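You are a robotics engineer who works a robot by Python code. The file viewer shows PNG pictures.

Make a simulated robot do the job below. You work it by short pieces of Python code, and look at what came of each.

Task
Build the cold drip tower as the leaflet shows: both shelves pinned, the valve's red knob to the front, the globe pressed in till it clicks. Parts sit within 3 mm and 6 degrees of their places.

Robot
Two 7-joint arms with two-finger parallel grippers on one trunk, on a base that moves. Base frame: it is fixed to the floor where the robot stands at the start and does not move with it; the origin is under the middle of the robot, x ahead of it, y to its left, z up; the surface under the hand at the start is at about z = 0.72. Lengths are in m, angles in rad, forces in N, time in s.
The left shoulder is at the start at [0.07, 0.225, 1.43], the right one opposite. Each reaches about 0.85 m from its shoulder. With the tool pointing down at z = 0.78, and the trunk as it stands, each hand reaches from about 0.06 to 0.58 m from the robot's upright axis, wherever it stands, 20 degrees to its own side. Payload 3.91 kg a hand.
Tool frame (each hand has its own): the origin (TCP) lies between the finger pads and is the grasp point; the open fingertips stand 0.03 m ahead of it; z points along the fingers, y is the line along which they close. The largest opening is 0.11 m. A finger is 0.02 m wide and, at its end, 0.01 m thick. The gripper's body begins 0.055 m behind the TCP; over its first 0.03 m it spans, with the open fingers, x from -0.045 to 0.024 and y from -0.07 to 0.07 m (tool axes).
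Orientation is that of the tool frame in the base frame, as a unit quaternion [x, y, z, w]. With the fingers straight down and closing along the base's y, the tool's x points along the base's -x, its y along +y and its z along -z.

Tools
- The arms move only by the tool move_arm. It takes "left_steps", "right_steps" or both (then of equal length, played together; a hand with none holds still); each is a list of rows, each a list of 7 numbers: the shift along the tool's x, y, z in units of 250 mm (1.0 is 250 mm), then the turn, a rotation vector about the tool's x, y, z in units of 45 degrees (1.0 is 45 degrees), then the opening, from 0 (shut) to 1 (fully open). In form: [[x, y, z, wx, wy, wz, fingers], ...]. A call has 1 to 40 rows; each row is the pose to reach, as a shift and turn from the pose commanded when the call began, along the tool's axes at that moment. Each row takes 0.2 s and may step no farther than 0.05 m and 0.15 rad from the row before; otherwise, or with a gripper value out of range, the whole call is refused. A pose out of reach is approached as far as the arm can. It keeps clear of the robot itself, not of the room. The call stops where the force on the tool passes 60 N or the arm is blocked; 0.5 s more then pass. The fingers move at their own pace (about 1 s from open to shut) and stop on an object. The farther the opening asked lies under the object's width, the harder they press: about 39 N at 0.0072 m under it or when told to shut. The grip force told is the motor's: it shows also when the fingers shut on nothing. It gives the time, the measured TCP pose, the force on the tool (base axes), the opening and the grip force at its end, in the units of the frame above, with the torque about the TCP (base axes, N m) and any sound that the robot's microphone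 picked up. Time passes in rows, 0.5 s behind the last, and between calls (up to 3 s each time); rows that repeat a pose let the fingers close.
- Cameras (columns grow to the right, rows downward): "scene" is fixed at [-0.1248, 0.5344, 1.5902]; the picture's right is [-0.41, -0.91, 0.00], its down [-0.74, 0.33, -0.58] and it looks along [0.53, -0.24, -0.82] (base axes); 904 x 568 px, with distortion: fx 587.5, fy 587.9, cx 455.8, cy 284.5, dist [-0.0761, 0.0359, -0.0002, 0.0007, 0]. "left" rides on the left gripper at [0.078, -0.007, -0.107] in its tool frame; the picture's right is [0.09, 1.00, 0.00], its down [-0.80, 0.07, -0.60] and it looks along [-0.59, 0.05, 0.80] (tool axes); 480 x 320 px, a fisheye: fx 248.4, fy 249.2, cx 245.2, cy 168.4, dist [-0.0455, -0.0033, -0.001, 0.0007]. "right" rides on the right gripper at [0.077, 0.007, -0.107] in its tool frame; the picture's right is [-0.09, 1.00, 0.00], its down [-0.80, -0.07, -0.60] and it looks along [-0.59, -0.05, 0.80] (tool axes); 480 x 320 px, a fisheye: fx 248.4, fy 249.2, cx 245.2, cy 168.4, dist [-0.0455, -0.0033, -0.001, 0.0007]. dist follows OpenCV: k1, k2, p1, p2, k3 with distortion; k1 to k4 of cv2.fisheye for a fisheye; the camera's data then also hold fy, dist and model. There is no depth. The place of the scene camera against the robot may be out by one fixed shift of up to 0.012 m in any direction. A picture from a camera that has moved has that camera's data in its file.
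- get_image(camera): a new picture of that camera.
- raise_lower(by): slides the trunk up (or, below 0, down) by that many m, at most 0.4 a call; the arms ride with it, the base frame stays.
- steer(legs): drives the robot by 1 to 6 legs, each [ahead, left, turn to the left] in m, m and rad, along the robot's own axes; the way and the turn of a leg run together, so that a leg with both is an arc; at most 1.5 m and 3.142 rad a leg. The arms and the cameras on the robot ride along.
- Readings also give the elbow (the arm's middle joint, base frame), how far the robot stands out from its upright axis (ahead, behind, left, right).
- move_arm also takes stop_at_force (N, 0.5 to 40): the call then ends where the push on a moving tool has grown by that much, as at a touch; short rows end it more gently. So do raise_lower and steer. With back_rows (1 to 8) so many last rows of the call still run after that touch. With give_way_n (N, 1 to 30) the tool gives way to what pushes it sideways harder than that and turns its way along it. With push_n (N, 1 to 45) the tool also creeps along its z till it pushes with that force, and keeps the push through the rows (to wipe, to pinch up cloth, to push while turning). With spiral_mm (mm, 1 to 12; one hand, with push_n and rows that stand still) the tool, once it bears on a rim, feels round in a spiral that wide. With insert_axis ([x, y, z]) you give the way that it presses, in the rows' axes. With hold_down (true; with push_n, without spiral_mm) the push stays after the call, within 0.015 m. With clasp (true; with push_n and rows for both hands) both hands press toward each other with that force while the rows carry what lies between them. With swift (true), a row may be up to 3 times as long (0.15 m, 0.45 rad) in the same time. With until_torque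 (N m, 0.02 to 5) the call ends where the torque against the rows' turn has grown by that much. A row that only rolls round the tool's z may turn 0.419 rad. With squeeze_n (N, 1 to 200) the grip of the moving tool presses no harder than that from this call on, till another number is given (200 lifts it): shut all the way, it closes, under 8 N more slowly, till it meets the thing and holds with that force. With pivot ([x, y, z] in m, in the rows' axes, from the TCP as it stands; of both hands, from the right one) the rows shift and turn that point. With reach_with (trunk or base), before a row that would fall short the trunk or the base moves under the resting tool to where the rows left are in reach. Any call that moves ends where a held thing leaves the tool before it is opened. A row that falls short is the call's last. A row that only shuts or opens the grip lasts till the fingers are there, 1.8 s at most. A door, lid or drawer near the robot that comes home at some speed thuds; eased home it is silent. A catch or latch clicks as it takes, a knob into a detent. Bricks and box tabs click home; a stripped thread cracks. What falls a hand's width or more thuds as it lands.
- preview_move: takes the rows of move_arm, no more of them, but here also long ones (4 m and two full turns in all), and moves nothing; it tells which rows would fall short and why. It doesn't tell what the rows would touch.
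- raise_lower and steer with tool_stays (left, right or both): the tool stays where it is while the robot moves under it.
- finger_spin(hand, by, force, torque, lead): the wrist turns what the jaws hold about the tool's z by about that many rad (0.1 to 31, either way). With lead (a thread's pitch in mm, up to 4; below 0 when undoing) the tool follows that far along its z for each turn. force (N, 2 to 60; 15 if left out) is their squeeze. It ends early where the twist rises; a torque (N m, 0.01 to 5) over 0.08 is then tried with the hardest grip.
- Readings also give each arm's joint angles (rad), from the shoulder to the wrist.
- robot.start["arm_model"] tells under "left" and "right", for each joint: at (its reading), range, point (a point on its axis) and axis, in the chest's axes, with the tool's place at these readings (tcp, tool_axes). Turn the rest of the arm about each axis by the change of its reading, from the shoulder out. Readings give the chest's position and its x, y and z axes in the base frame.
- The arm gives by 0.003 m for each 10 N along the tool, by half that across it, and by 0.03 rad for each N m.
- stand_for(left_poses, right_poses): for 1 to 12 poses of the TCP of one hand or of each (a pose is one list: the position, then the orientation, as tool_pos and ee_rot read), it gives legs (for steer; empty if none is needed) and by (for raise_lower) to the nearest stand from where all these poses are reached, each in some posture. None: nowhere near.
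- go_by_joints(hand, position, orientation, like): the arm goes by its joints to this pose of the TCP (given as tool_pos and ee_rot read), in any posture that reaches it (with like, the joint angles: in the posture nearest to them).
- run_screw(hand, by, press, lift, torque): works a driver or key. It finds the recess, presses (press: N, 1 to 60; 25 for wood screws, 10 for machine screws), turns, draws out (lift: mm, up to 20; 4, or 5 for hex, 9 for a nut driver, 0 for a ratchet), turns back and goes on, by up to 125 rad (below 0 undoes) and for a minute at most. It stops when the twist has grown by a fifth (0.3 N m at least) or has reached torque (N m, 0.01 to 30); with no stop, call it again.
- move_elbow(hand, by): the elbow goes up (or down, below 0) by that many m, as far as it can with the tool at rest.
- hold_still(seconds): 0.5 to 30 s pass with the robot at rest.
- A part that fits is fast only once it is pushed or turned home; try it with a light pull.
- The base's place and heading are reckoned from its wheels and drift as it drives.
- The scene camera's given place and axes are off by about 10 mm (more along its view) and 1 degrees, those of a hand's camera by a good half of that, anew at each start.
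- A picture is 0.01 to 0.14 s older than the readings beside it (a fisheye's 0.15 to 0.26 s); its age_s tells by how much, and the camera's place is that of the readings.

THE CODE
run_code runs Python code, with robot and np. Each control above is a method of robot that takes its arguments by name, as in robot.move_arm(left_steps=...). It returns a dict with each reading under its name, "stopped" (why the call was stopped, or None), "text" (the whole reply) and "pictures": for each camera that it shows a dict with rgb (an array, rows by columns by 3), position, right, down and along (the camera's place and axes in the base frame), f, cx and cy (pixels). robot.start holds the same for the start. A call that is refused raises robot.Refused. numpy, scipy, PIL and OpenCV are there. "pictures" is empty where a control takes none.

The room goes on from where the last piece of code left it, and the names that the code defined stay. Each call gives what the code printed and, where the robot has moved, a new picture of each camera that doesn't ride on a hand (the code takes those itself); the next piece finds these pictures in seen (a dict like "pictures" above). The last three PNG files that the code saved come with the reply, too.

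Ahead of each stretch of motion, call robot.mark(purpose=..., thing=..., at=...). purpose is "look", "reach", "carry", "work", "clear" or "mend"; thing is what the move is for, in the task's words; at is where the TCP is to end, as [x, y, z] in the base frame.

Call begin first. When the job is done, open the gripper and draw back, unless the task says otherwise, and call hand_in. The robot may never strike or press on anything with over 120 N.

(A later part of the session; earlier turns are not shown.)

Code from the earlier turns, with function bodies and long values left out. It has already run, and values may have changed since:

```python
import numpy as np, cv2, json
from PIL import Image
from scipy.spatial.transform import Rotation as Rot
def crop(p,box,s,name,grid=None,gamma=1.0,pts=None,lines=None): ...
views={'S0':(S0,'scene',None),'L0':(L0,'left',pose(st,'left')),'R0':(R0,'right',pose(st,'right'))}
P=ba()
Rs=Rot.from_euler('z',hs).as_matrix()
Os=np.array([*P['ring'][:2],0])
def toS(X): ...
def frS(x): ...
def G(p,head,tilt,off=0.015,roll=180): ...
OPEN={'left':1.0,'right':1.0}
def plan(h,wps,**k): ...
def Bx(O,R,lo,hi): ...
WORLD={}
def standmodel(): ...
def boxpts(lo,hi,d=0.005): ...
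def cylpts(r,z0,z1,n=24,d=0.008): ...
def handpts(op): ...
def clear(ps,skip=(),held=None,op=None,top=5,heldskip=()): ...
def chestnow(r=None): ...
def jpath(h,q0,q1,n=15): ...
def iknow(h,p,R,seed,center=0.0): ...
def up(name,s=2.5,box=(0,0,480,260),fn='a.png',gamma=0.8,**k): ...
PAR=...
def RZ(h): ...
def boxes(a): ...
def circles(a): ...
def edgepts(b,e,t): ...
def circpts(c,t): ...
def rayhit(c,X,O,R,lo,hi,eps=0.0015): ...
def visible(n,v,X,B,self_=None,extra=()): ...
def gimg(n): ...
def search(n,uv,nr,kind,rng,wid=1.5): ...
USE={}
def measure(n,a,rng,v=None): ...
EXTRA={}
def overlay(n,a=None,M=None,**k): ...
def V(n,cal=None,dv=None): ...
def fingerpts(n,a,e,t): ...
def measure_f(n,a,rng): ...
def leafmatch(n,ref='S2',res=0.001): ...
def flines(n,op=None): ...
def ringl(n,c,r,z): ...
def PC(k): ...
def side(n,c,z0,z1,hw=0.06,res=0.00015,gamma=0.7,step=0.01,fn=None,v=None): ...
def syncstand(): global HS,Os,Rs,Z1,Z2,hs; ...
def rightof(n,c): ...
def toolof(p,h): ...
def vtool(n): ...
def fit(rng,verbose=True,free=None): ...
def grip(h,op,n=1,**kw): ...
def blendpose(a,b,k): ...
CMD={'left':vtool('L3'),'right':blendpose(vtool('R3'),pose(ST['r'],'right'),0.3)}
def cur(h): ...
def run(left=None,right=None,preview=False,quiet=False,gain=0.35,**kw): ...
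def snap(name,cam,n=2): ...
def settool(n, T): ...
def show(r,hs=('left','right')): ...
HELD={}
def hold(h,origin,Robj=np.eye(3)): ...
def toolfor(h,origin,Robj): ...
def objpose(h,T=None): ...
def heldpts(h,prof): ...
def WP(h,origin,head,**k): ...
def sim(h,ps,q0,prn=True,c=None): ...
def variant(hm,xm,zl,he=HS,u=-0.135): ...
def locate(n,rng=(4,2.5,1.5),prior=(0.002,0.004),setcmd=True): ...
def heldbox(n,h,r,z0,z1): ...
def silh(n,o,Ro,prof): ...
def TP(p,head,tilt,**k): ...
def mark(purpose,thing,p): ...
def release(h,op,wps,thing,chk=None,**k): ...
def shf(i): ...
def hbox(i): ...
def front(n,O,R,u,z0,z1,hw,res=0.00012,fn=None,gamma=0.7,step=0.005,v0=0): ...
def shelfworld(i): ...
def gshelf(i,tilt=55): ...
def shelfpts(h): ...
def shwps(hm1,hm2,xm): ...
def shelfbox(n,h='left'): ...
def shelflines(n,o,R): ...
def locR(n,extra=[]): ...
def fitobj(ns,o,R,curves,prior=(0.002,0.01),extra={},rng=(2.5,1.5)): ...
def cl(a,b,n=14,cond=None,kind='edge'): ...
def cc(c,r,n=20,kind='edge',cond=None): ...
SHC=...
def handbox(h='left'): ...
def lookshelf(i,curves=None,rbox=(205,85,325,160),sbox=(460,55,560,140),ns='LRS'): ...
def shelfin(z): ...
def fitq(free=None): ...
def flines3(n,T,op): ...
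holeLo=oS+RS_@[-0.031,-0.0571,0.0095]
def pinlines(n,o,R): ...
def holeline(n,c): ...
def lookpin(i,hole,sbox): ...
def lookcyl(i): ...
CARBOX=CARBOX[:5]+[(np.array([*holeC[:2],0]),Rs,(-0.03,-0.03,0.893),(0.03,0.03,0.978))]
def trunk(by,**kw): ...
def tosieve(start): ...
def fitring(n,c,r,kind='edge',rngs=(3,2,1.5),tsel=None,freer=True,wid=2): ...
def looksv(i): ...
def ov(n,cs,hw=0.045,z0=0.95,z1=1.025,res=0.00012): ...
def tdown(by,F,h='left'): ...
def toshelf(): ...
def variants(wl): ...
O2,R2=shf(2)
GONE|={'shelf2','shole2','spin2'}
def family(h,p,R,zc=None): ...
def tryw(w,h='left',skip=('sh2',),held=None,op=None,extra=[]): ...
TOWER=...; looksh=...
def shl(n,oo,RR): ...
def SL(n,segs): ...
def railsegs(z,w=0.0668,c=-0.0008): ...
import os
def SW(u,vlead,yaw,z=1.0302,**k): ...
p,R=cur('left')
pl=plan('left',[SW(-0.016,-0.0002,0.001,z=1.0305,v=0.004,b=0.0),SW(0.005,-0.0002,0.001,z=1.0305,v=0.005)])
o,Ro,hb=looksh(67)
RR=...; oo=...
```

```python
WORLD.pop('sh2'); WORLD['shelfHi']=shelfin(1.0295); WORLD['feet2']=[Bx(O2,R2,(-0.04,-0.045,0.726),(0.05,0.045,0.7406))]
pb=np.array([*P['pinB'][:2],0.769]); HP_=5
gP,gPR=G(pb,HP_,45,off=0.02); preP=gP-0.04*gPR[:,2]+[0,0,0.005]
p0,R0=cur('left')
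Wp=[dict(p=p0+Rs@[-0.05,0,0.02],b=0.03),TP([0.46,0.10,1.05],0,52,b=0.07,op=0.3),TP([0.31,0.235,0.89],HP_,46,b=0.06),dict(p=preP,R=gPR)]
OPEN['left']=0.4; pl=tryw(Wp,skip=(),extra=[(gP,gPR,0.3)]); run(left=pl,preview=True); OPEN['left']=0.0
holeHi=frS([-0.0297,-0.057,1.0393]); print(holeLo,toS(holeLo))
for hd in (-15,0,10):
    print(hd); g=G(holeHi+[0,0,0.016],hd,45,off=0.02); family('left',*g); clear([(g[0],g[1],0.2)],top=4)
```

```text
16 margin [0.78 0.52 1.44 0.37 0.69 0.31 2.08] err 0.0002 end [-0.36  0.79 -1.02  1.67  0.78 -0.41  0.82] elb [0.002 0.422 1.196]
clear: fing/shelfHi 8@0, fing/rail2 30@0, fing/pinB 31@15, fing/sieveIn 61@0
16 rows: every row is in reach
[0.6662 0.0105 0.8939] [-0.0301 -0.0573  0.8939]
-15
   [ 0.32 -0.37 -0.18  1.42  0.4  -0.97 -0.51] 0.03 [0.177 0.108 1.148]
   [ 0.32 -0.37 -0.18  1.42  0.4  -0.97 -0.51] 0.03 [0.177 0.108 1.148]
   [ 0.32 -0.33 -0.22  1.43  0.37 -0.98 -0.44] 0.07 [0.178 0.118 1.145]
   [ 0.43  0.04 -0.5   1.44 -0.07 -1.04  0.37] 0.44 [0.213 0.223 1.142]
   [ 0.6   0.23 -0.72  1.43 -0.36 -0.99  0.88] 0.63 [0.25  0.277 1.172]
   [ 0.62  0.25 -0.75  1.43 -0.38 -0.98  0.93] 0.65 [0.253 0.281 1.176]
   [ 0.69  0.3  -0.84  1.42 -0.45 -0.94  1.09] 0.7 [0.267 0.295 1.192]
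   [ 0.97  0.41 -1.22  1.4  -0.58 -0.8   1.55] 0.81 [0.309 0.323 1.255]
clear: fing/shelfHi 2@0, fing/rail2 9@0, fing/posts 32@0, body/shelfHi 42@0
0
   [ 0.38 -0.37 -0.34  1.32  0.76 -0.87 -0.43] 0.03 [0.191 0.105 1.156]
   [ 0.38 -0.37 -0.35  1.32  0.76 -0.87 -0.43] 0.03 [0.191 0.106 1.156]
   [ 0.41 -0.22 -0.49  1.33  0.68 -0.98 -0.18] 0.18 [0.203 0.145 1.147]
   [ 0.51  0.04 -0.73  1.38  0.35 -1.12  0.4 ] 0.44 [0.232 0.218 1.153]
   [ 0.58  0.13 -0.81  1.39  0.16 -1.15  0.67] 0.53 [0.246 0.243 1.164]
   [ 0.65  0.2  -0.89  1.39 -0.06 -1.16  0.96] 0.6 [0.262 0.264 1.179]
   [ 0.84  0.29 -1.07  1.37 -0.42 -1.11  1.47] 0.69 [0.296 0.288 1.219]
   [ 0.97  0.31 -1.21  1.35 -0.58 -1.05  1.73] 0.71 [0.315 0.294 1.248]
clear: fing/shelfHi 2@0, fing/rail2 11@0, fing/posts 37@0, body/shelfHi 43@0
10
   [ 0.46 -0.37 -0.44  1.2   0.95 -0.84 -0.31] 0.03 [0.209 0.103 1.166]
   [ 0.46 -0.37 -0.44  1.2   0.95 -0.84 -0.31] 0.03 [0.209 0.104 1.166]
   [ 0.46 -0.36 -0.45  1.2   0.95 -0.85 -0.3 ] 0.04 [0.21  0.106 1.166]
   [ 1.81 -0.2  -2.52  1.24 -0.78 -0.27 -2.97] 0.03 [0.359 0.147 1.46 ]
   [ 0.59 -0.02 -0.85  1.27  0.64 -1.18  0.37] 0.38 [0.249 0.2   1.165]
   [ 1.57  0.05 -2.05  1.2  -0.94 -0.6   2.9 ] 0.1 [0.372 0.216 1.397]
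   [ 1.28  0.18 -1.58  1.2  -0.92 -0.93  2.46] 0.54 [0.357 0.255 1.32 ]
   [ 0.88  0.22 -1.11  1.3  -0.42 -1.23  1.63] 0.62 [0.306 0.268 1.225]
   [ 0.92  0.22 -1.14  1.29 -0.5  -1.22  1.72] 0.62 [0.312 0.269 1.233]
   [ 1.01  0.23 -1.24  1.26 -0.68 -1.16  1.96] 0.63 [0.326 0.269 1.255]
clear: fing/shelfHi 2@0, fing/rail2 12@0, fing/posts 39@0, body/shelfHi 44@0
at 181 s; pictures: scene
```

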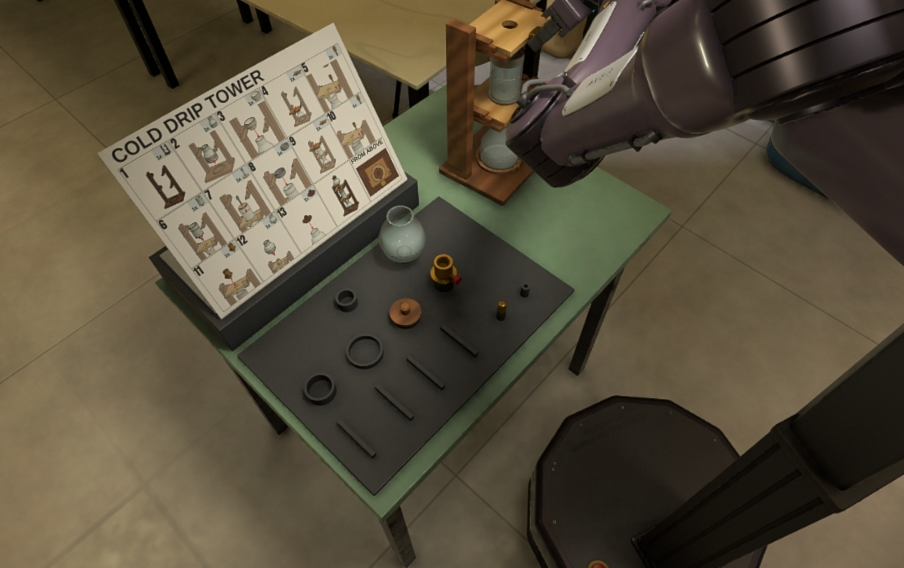

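```python
gP,gPR=G(pb,HP_,45,off=0.022); preP=gP-0.035*gPR[:,2]+[0,0,0.004]
p0,R0=cur('left'); p1=p0+Rs@[-0.0015,0,0]
Wp=[dict(p=p1+Rs@[-0.05,0,0.02],b=0.03),TP([0.46,0.10,1.05],0,52,b=0.07,op=0.3),TP([0.31,0.235,0.89],HP_,46,b=0.06),dict(p=preP,R=gPR)]
mark('clear','upper shelf',Wp[0]['p'])
r=run(left=[(p1,R0,0.0),(p1,R0,0.4)])
mark('reach','pin',gP)
r=run(left=plan('left',Wp))
snap('L68','left'); snap('R68','right'); snap('S68','scene')
USE['L68']=set(GONE); EXTRA['L68']=CARBOX; q=locate('L68'); print('to grasp (tool)',(gP-cur('left')[0])@gPR)
up('L68',s=3,fn='a.png',pts=q)
side('L68',pb,0.72,0.785,0.03,res=0.0001,step=0.005,fn='b.png')
crop(views['S68'][0],(465,0,565,70),15,'c.png',gamma=0.7)
```

```text
left read-aim mm (stand axes) [ 4.  -0.4 -0.9] mrad [1. 1. 0.]
left p [0.6035 0.0398 1.0526] S [-0.0705 -0.0011  1.0526] head 29.9 tilt 56.1 F [0.0, -0.7, 0.6] mean None T [0.01, 0.01, -0.02] op 0.0442 g 0.1 
   q [0.656, 0.105, -0.995, 1.367, 0.543, -1.581, 0.864] elb [0.2642, 0.2375, 1.1754]
t 181.7 stopped None chest [0.0062, -0.0021, 1.4044] {}
left read-aim mm (stand axes) [ 0.1  1.1 -0.3] mrad [-5.  1. -1.]
left p [0.282  0.2438 0.813 ] S [-0.251   0.3342  0.813 ] head 4.6 tilt 44.9 F [-0.3, -0.1, 0.3] mean None T [-0.05, 0.0, 0.03] op 0.0334 g 0.1 
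   q [-0.319, 0.798, -1.082, 1.653, 0.805, -0.419, 0.841] elb [0.0109, 0.4257, 1.1915]
t 186.0 stopped None chest [0.004, 0.0006, 1.4064] {}
L68 pts 149 med 0.19 shift mm (stand axes) [ 1.5  0.9 -0.9] mrad [-5.4  2.3 -0.5] vis-read [ 1.4  0.2 -0.8]
to grasp (tool) [ 0.0027 -0.0018  0.0365]
at 186 s; pictures: scene, a.png, b.png, c.png
```

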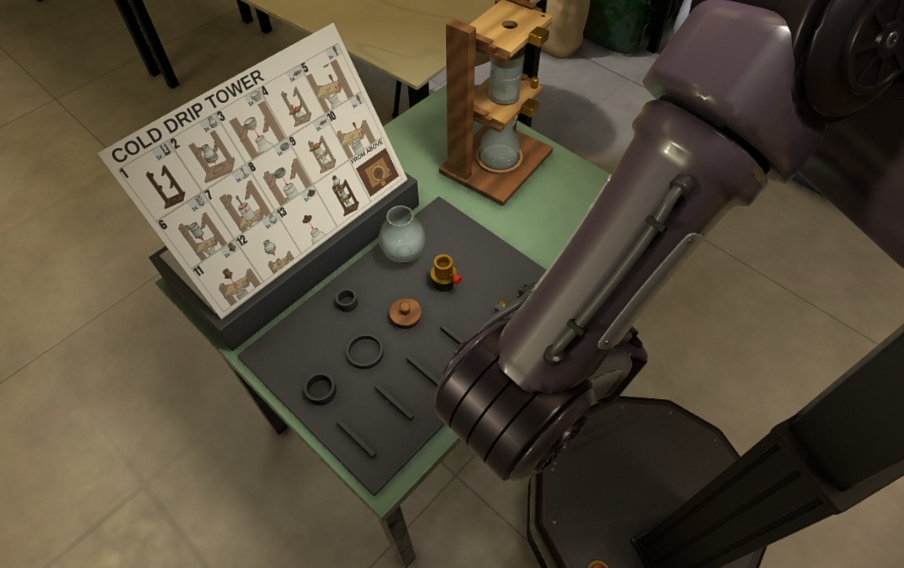

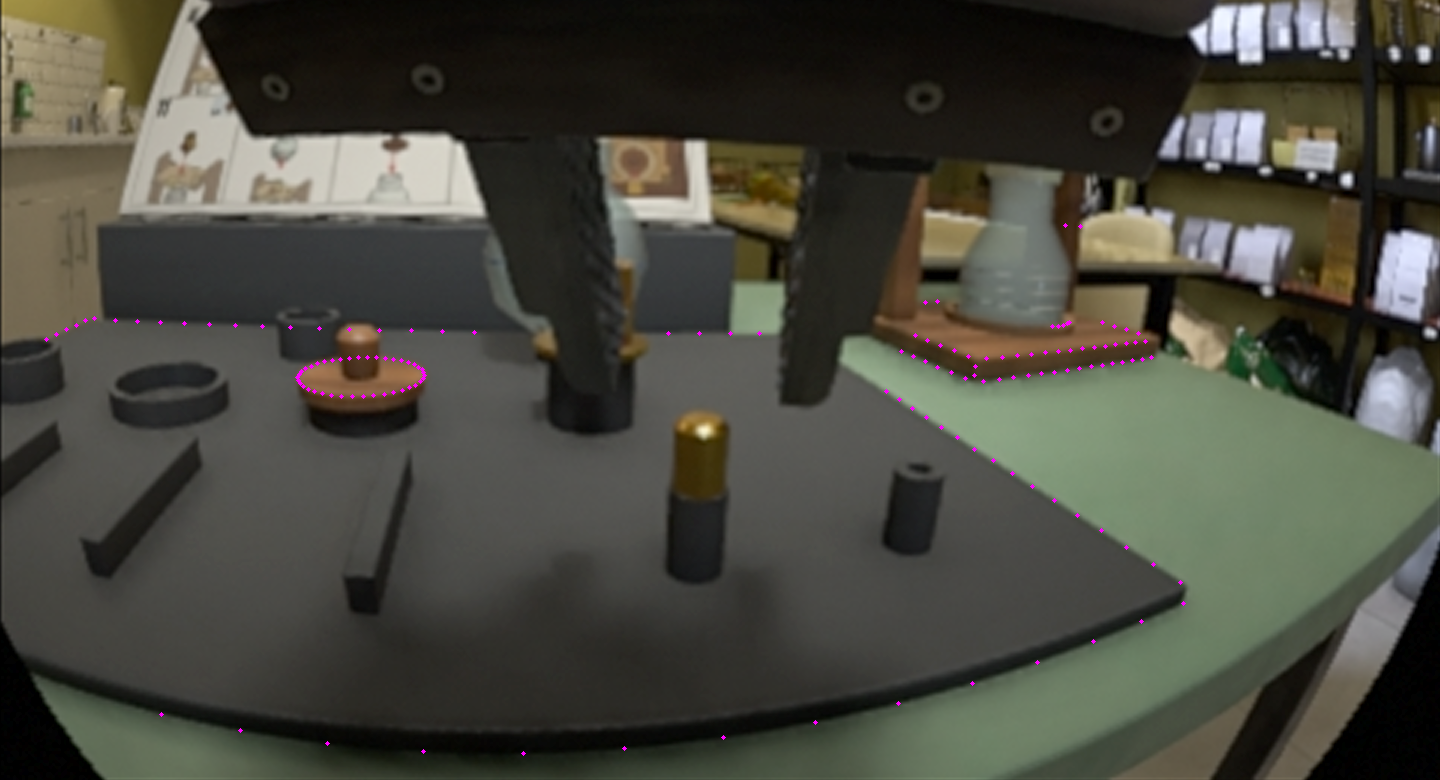

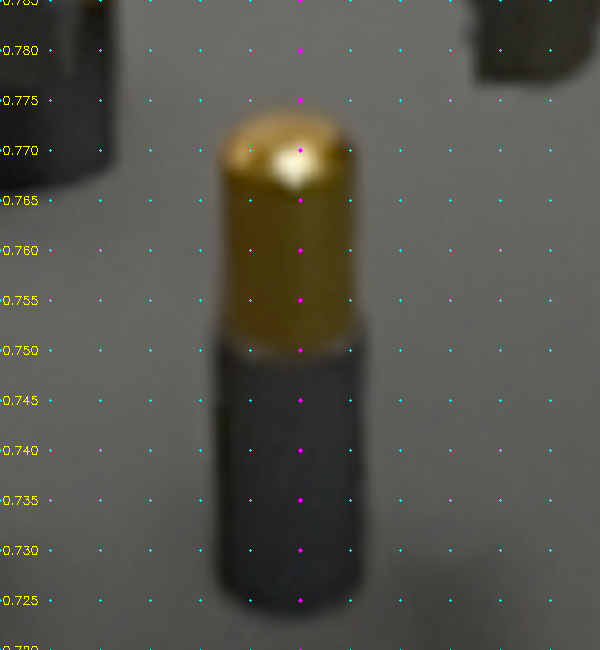

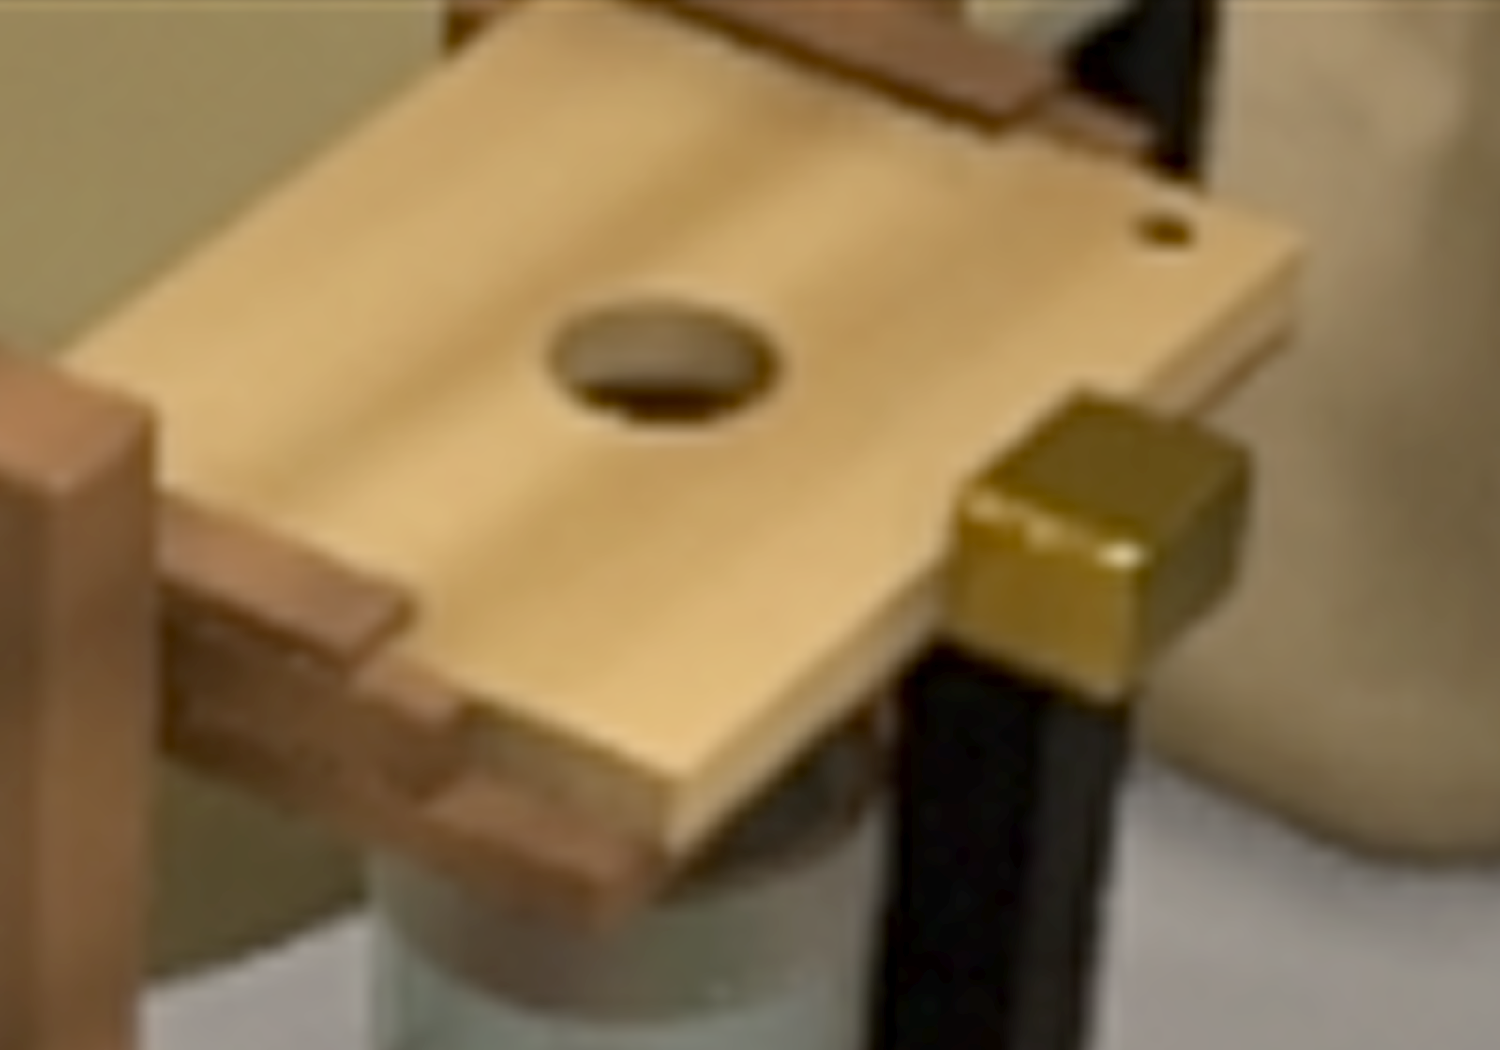

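```python
pb=pb+[0.001,0.001,0]; gP,gPR=G(pb,HP_,45,off=0.022)
pl=plan('left',[dict(p=gP-0.012*gPR[:,2],R=gPR,b=0.008),dict(p=gP,R=gPR,v=0.02)])
r=run(left=pl)
snap('L69','left'); snap('R69','right'); snap('S69','scene')
USE['L69']=set(GONE); EXTRA['L69']=CARBOX; q=locate('L69'); print('to grasp (tool)',(gP-cur('left')[0])@gPR, Rot.from_matrix(gPR@cur('left')[1].T).as_rotvec())
up('L69',s=3,fn='a.png',pts=q)
Image.fromarray(np.hstack([side(n,pb,0.72,0.79,0.025,res=0.0001,step=0.005) for n in ('L69','L55','S66')])).save('b.png')
```

```text
left read-aim mm (stand axes) [-0.5 -1.1  0.5] mrad [ 9. -4.  4.]
left p [0.3082 0.2447 0.7851] S [-0.2277  0.3221  0.7851] head 5.8 tilt 45.0 F [-0.1, 0.0, 0.5] mean None T [0.03, -0.03, -0.02] op 0.0334 g 0.1 
   q [-0.253, 0.724, -1.059, 1.52, 0.726, -0.4, 0.871] elb [0.0199, 0.4103, 1.1733]
t 186.9 stopped None chest [0.0045, 0.0005, 1.4064] {}
L69 pts 144 med 0.19 shift mm (stand axes) [-1.6  0.8  2.6] mrad [ 0.7  0.7 -1. ] vis-read [-1.5  1.5  2.6]
to grasp (tool) [0.0008 0.0005 0.0036] [-0.0044 -0.0014 -0.0004]
at 187 s; pictures: scene, a.png, b.png
```

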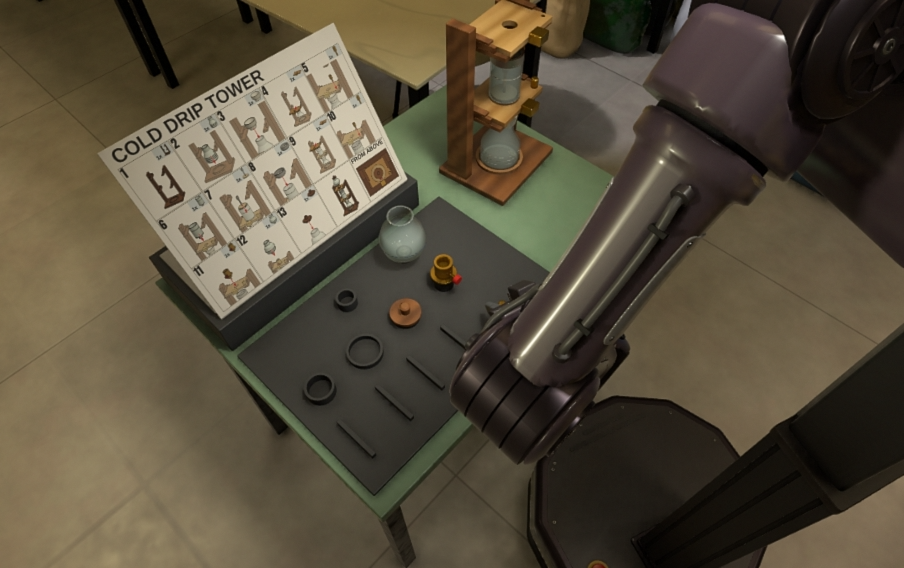

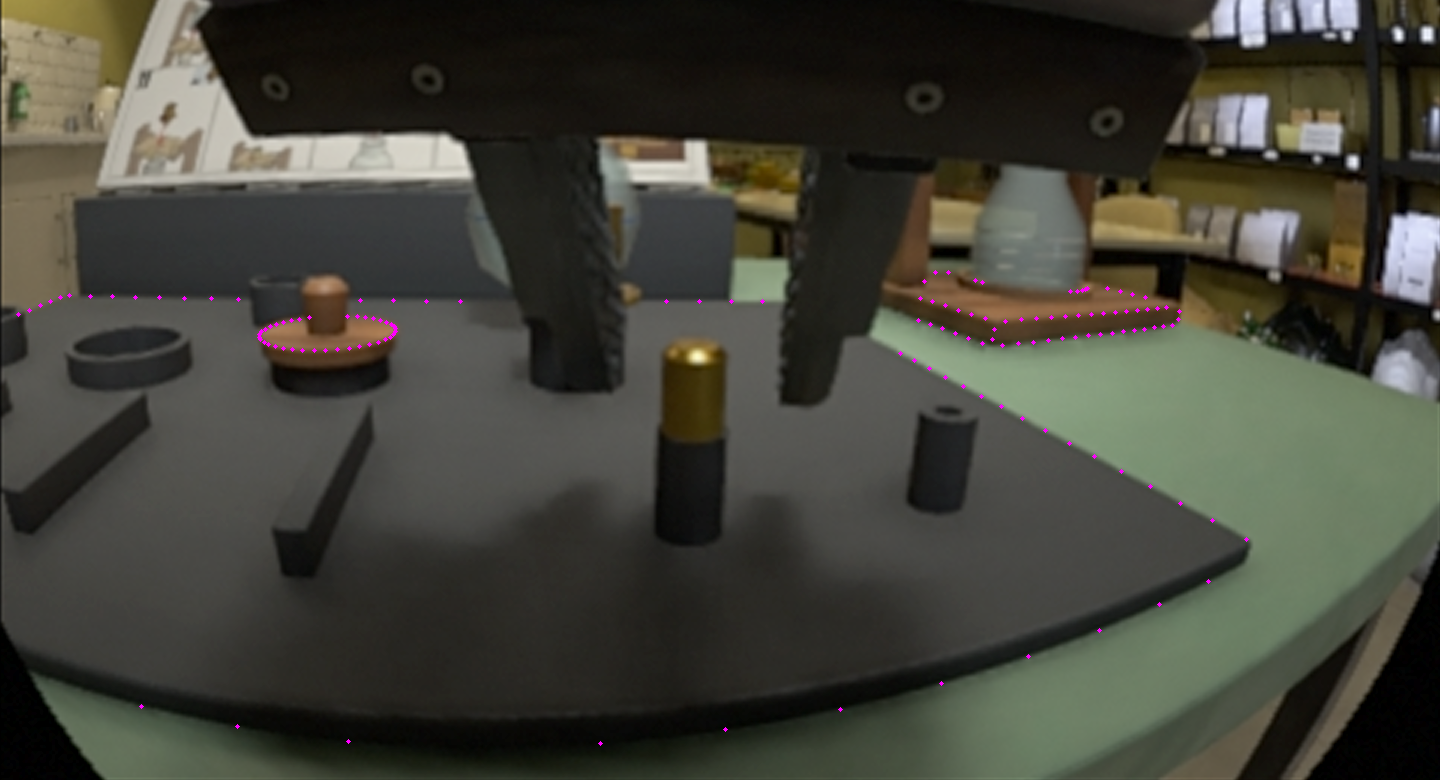

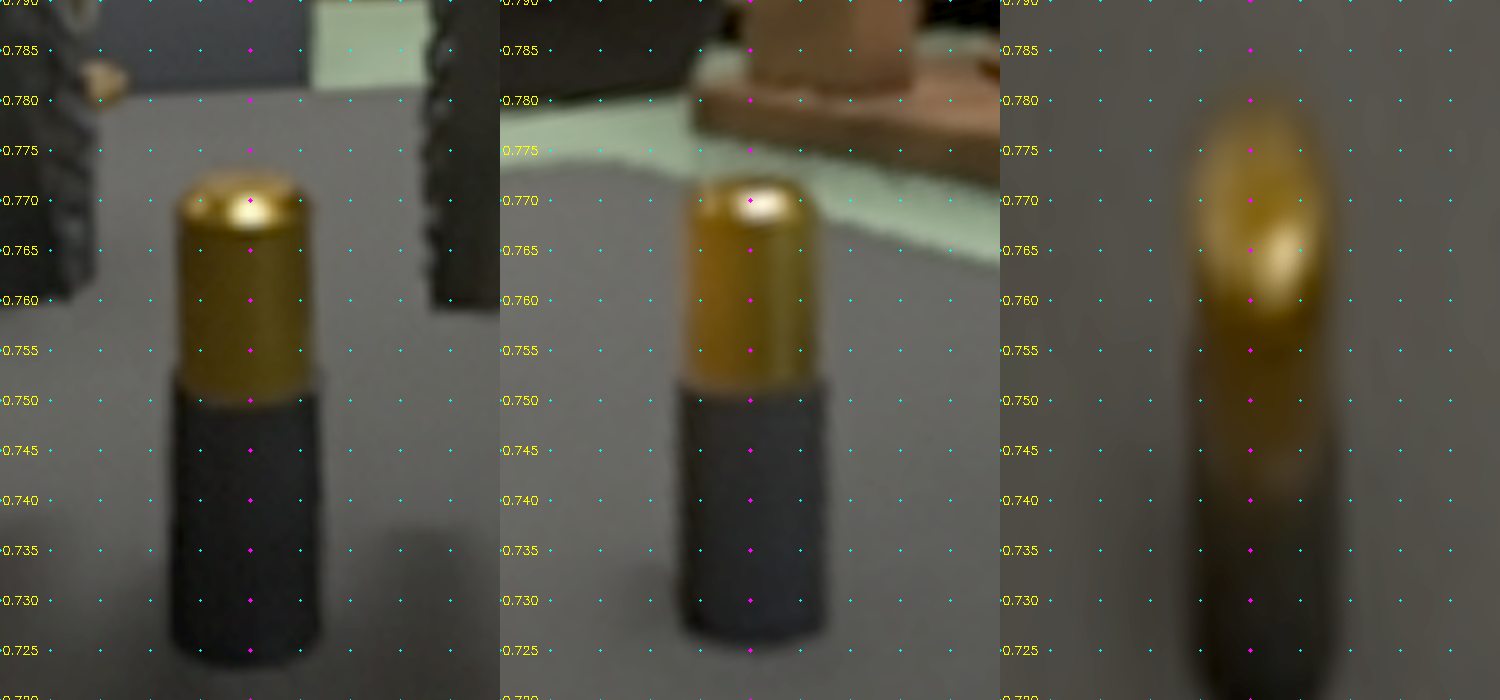

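```python
tp=gP+np.array([-np.sin(np.radians(5)),np.cos(np.radians(5)),0])*0.0006
r=run(left=[(tp,gPR,0.3),(tp,gPR,0.0)],squeeze_n=30)
snap('L70','left'); snap('R70','right'); snap('S70','scene')
USE['L70']=set(GONE); EXTRA['L70']=CARBOX; q=locate('L70'); print('to grasp (tool)',(gP-cur('left')[0])@gPR, Rot.from_matrix(gPR@cur('left')[1].T).as_rotvec())
Image.fromarray(np.hstack([side(n,pb,0.72,0.79,0.025,res=0.0001,step=0.005) for n in ('L70',)])).save('b.png')
```

```text
left read-aim mm (stand axes) [ 0.8 -0.5 -2. ] mrad [ 1. -5.  0.]
left p [0.309  0.2465 0.7826] S [-0.2261  0.3233  0.7826] head 5.2 tilt 44.8 F [0.5, -0.4, 0.6] mean None T [0.02, 0.0, 0.01] op 0.0126 g 27.7 
   q [-0.248, 0.716, -1.056, 1.499, 0.717, -0.387, 0.881] elb [0.0197, 0.4124, 1.1731]
t 188.3 stopped None chest [0.0042, 0.0005, 1.4065] {}
L70 pts 176 med 0.21 shift mm (stand axes) [ 1.8 -0.6 -1.8] mrad [-3.6 -2.2 -0.8] vis-read [ 1.5 -0.3 -0.8]
to grasp (tool) [-0.0002 -0.0008 -0.0037] [0.0009 0.0052 0.    ]
at 188 s; pictures: scene, b.png
```

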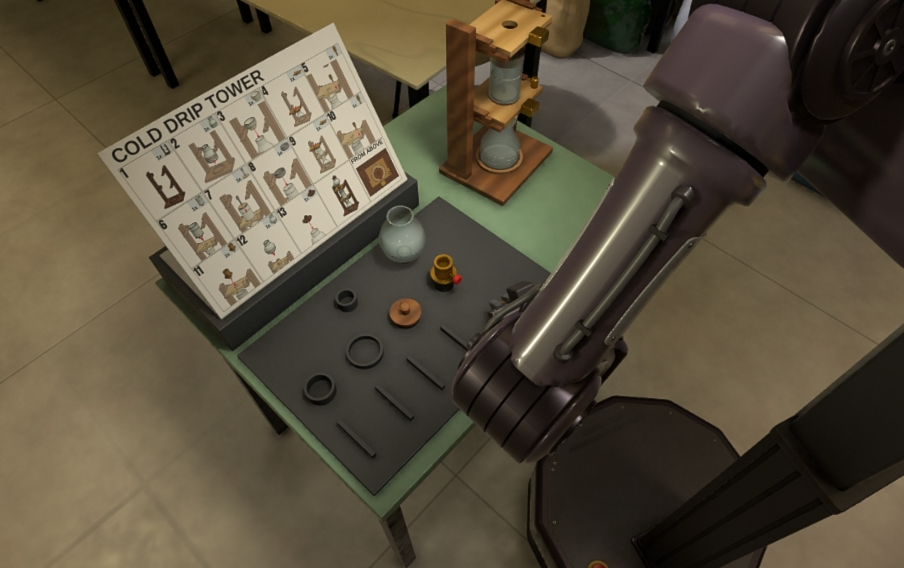

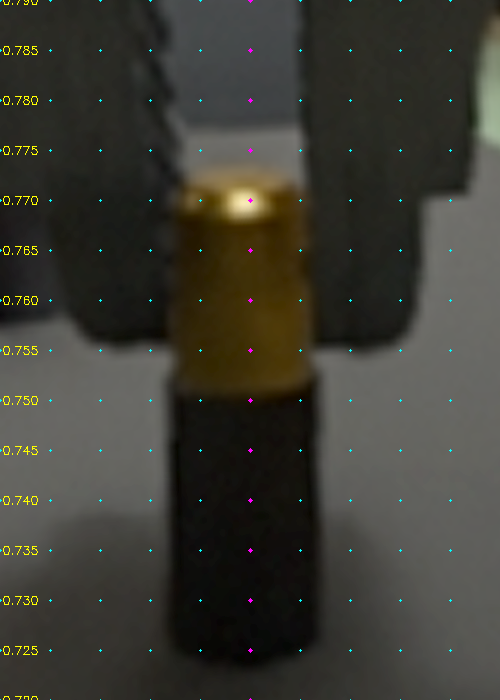

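```python
lat=np.array([-np.sin(np.radians(5)),np.cos(np.radians(5)),0])
hold('left',np.array([pb[0],pb[1],0.753])+lat*0.0006); print(HELD['left'][0])
SHI=[(np.array([*Os[:2],0]),Rs,(-0.0443,-0.067,1.0295),(0.056,0.066,1.0393)),(np.array([*Os[:2],0]),Rs,(-0.067,-0.0145,1.0295),(-0.044,0.013,1.048))]
locR('R68',TOWER+SHI)
for ns in (['R68'],['S68'],['R68','S68']):
    oo,RR=fitobj(ns,frS([0.001,-0.0004,1.0295]),Rs,SHC,prior=(0.002,0.002))
    print('  pin hole',toS(oo+RR@[PAR['spu'],PAR['spv'],0.0095]))
holeHi=frS([-0.030,-0.0572,1.0392])
Image.fromarray(np.hstack([side(n,holeHi,1.02,1.06,0.025,res=0.00008,step=0.005) for n in ('R68','S68')])).save('a.png')
HP=heldpts('left',[(0.0027,-0.022,0),(0.0065,0,0.019)])
p0=cur('left')[0]
pl=tryw([dict(p=p0+[0,0,0.034],b=0.0,v=0.02),dict(p=p0+[0.0,0,0.08],b=0.04),WP('left',[0.50,0.11,1.04],-8,b=0.1),WP('left',holeHi+[-0.03,0,0.055],-5,b=0.025),WP('left',holeHi+[0,0,0.04],-5,b=0.008),WP('left',holeHi+[0,0,0.028],-5,v=0.02)],skip=('pinB',),held=HP,op=0.0126)
run(left=pl,preview=True)
```

```text
[ 0.0113 -0.0002  0.0296]
R68 pts 105 med 0.26 shift mm (stand axes) [ 0.1  0.3 -0.3] mrad [ 0.9 -0.3 -0.2] vis-read [-3.3 -0.5 -0.6]
fit {'R68': (80, 0.2)} pos [ 0.0011 -0.0008  1.0297] rot [-0.0006 -0.0008 -0.    ] shift [ 0.1 -0.4  0.2]
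  pin hole [-0.03   -0.0578  1.0392]
fit {'S68': (75, 0.17)} pos [ 0.0022 -0.0004  1.029 ] rot [-0.0006  0.0014  0.    ] shift [ 1.2 -0.  -0.5]
  pin hole [-0.0289 -0.0574  1.0386]
fit {'R68': (80, 0.24), 'S68': (74, 0.2)} pos [0.0019 0.0001 1.0294] rot [-0.0006  0.0002  0.    ] shift [ 0.9  0.5 -0.1]
  pin hole [-0.0292 -0.0569  1.0389]
18 margin [0.86 0.51 1.52 0.4  0.72 0.69 2.12] err 0.0002 end [ 0.59  0.11 -0.78  1.42  0.18 -1.2   0.62] elb [0.248 0.241 1.166]
clear: held/shelfHi 6@17, held/rail2 13@17, held/table 20@0, fing/shelfHi 29@17
18 rows: every row is in reach
at 188 s; pictures: scene, a.png
```

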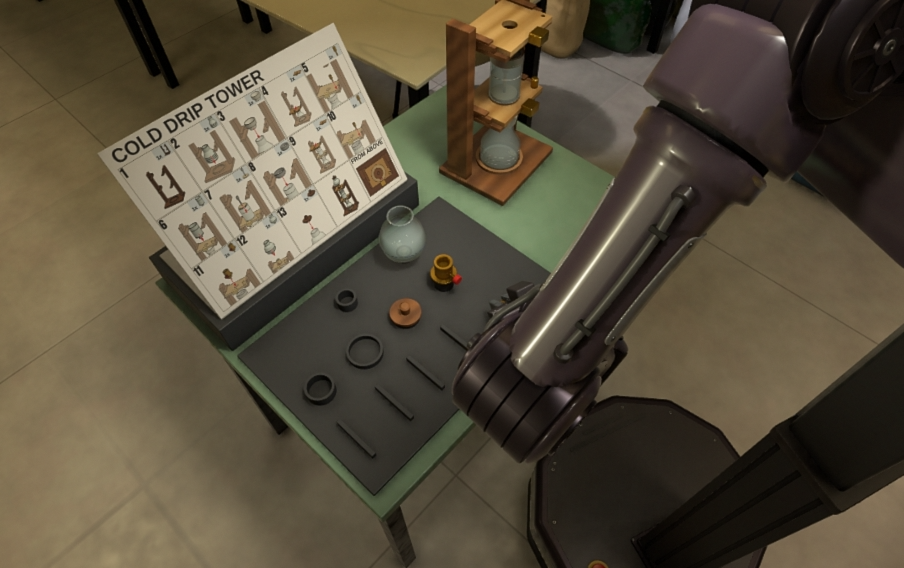

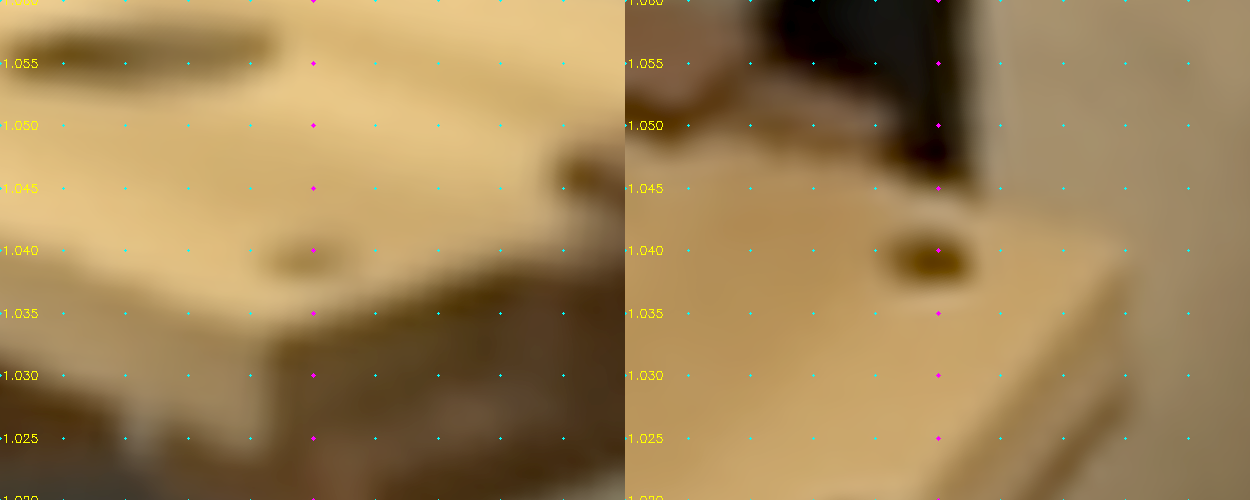

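```python
mark('carry','pin',toolfor('left',holeHi,RZ(np.radians(-5)))[0])
r=run(left=pl)
def lookat(i,c,z0,z1,hw,res,box,cams='LRS',fn='a.png',step=0.005):
    L,R_,S_='L%d'%i,'R%d'%i,'S%d'%i
    snap(L,'left'); snap(R_,'right'); snap(S_,'scene')
    USE[L]=USE['L19']|GONE; EXTRA[L]=CARBOX+TOWER+SHI+[heldbox(L,'left',*box)]; q=locate(L); o,Ro=objpose('left')
    locR(R_,TOWER+SHI+[(o,Ro,(-box[0],-box[0],box[1]),(box[0],box[0],box[2]))])
    print('origin - target (stand)',((o-c)@Rs*1000).round(1),'axis',(Ro[:,2]@Rs).round(3),'yaw',round(np.degrees(np.arctan2(Ro[1,0],Ro[0,0])),1))
    for n in (L,R_,S_):
        d=(c-V(n)['position']); d[2]=0; d/=np.linalg.norm(d); print(n,'picture right in stand axes',(np.array([d[1],-d[0],0])@Rs).round(2)[:2],end='; ')
    Image.fromarray(np.hstack([side(k+str(i),c,z0,z1,hw,res=res,step=step) for k in cams])).save(fn); return q
q=lookat(71,holeHi,1.025,1.09,0.02,0.00008,(0.008,-0.03,0.02))
up('L71',s=3,fn='b.png',pts=q)
```

```text
left read-aim mm (stand axes) [ 1.7 -1.6 -1. ] mrad [ 4. -0. -1.]
left p [0.6555 0.0103 1.095 ] S [-0.0395 -0.0522  1.095 ] head 0.1 tilt 44.8 F [0.6, 1.4, 0.1] mean None T [-0.02, 0.01, -0.02] op 0.0125 g 27.6 
   q [0.579, 0.091, -0.782, 1.436, 0.25, -1.215, 0.548] elb [0.2469, 0.2393, 1.1621]
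t 193.0 stopped None chest [0.0066, -0.0024, 1.4049] {}
L71 pts 78 med 0.19 shift mm (stand axes) [-0.  -2.1 -1.9] mrad [1.7 1.9 1.1] vis-read [-0.9 -1.2 -1.2]
R71 pts 69 med 0.17 shift mm (stand axes) [-0.5 -0.5 -0.1] mrad [-1.  -0.3 -0.1] vis-read [-2.2 -0.7 -1.2]
origin - target (stand) [ 0.8 -2.8 25.8] axis [ 0.002 -0.004  1.   ] yaw -5.0
L71 picture right in stand axes [-0.43 -0.9 ]; R71 picture right in stand axes [ 0.73 -0.69]; S71 picture right in stand axes [-0.89 -0.45];
at 193 s; pictures: scene, a.png, b.png
```

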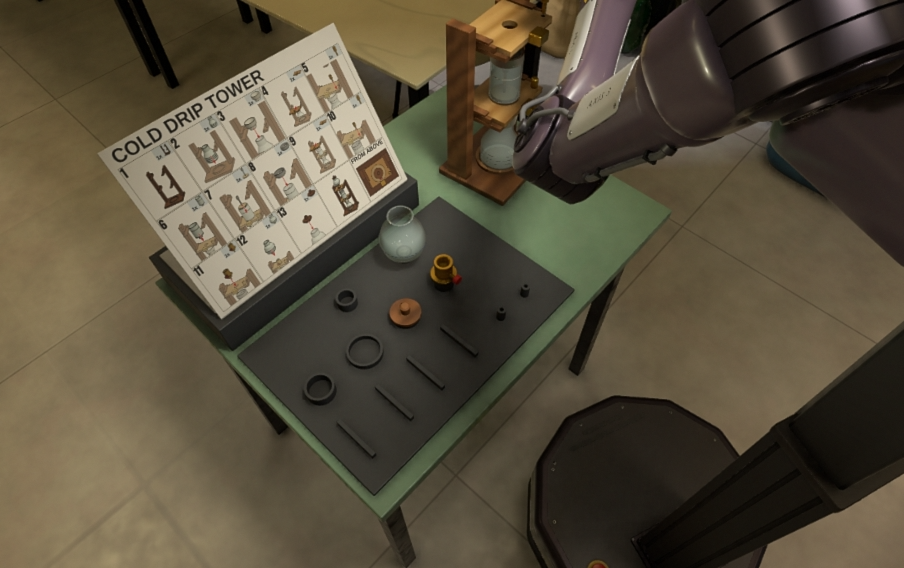

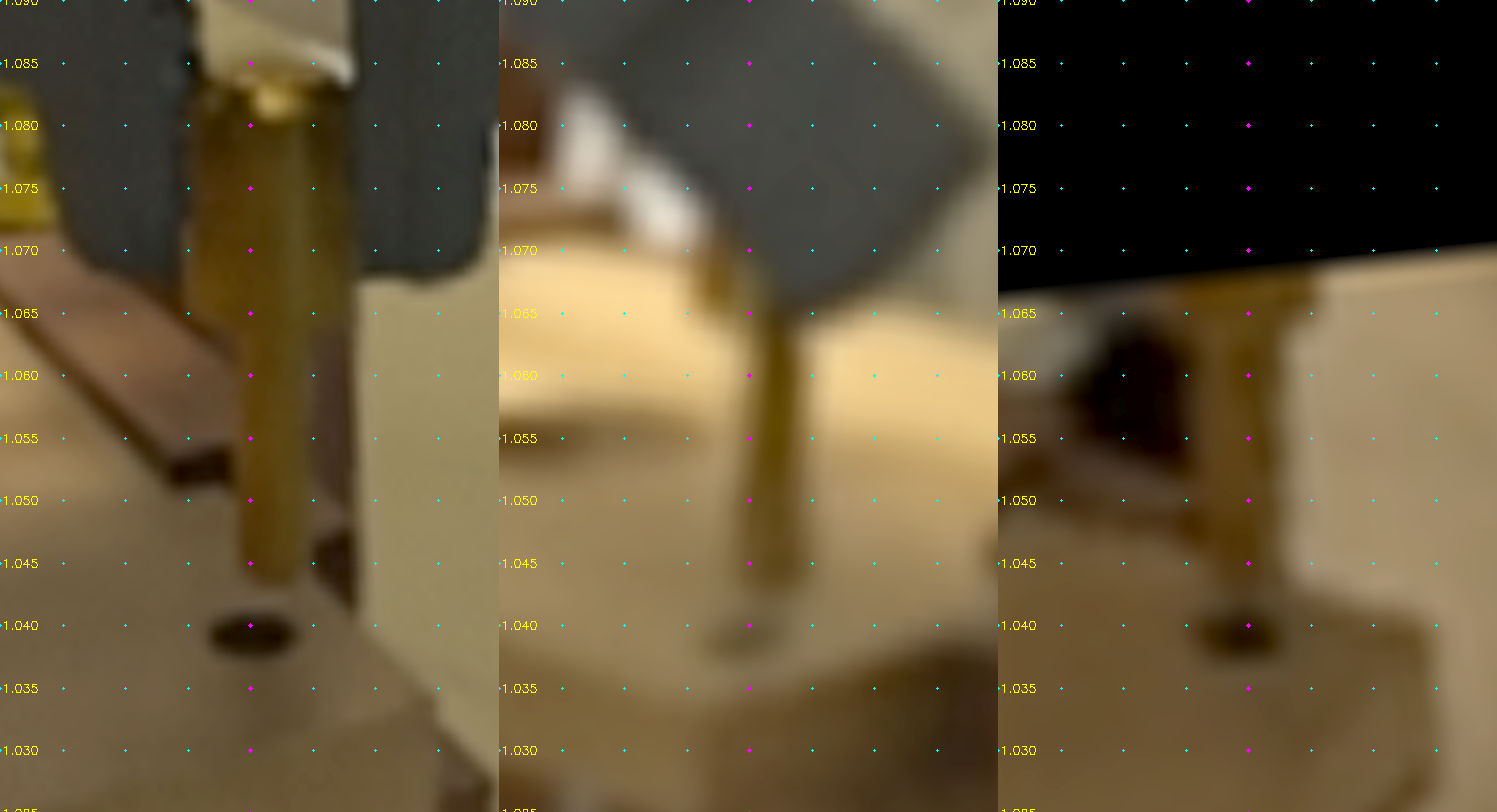

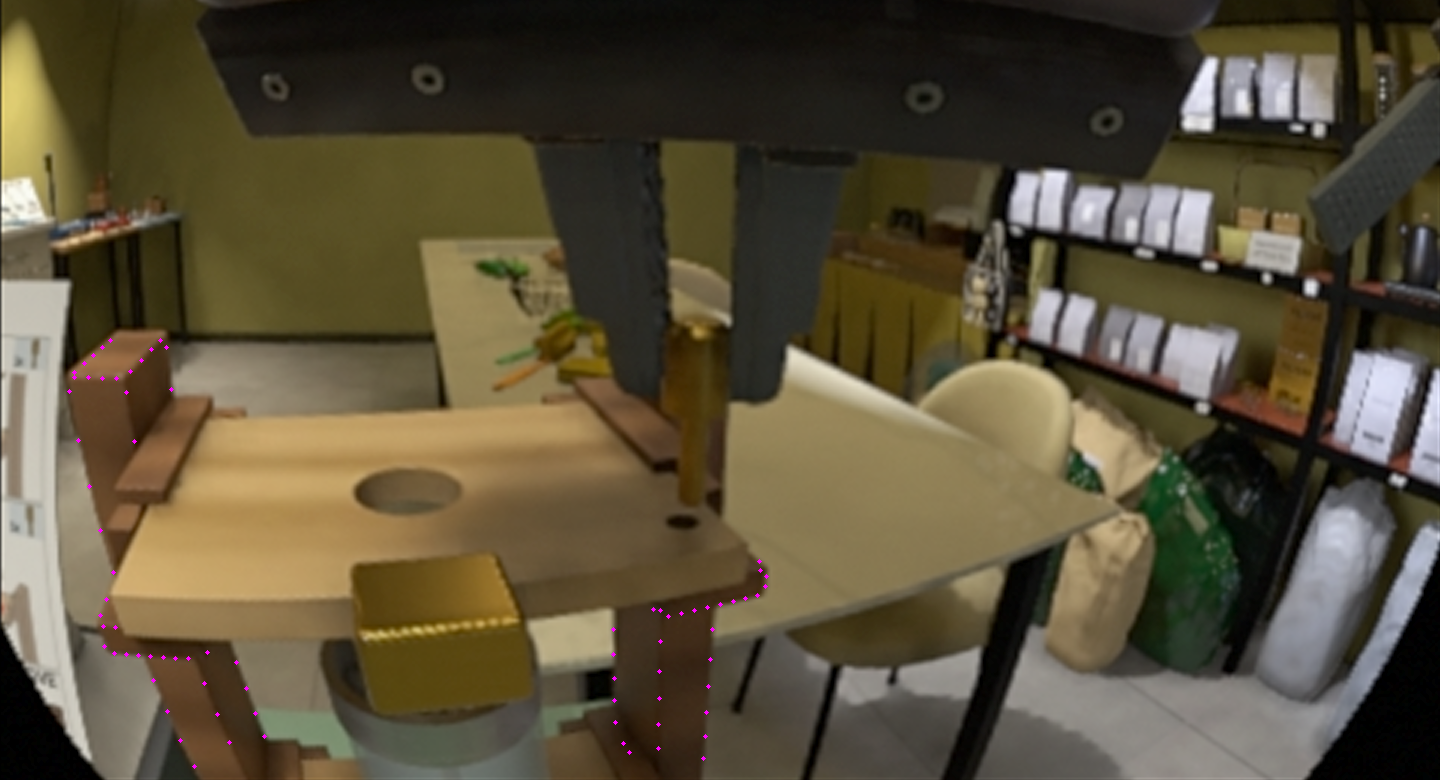

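```python
def nudge(du,dv,dz,h='left',**kw):
    p,R=cur(h); return run(**{h:[(p+Rs@np.array([du,dv,dz])/1000,R,OPEN[h])]},**kw)
r=nudge(-0.9,2.2,-2.0)
q=lookat(72,holeHi,1.03,1.07,0.015,0.00006,(0.008,-0.03,0.02))
```

```text
left read-aim mm (stand axes) [0.6 1.8 1.6] mrad [ 1. -2. -2.]
left p [0.6531 0.0121 1.0934] S [-0.0408 -0.0495  1.0934] head 0.1 tilt 44.8 F [0.3, -0.3, 0.0] mean None T [0.02, -0.01, 0.03] op 0.0125 g 27.3 
   q [0.574, 0.096, -0.782, 1.443, 0.251, -1.211, 0.548] elb [0.2444, 0.2381, 1.1601]
t 193.5 stopped None chest [0.0066, -0.0023, 1.4049] {}
L72 pts 76 med 0.16 shift mm (stand axes) [ 0.7 -1.8  0.7] mrad [0.  1.1 1. ] vis-read [ 0.4 -2.7 -0.1]
R72 pts 69 med 0.2 shift mm (stand axes) [-0.2 -0.1 -0.2] mrad [ 0.4  0.6 -0.3] vis-read [-2.1 -0.9 -1.5]
origin - target (stand) [ 0.9 -1.5 25.2] axis [ 0.003 -0.004  1.   ] yaw -4.9
L72 picture right in stand axes [-0.44 -0.9 ]; R72 picture right in stand axes [ 0.73 -0.69]; S72 picture right in stand axes [-0.89 -0.45];
at 194 s; pictures: scene, a.png
```

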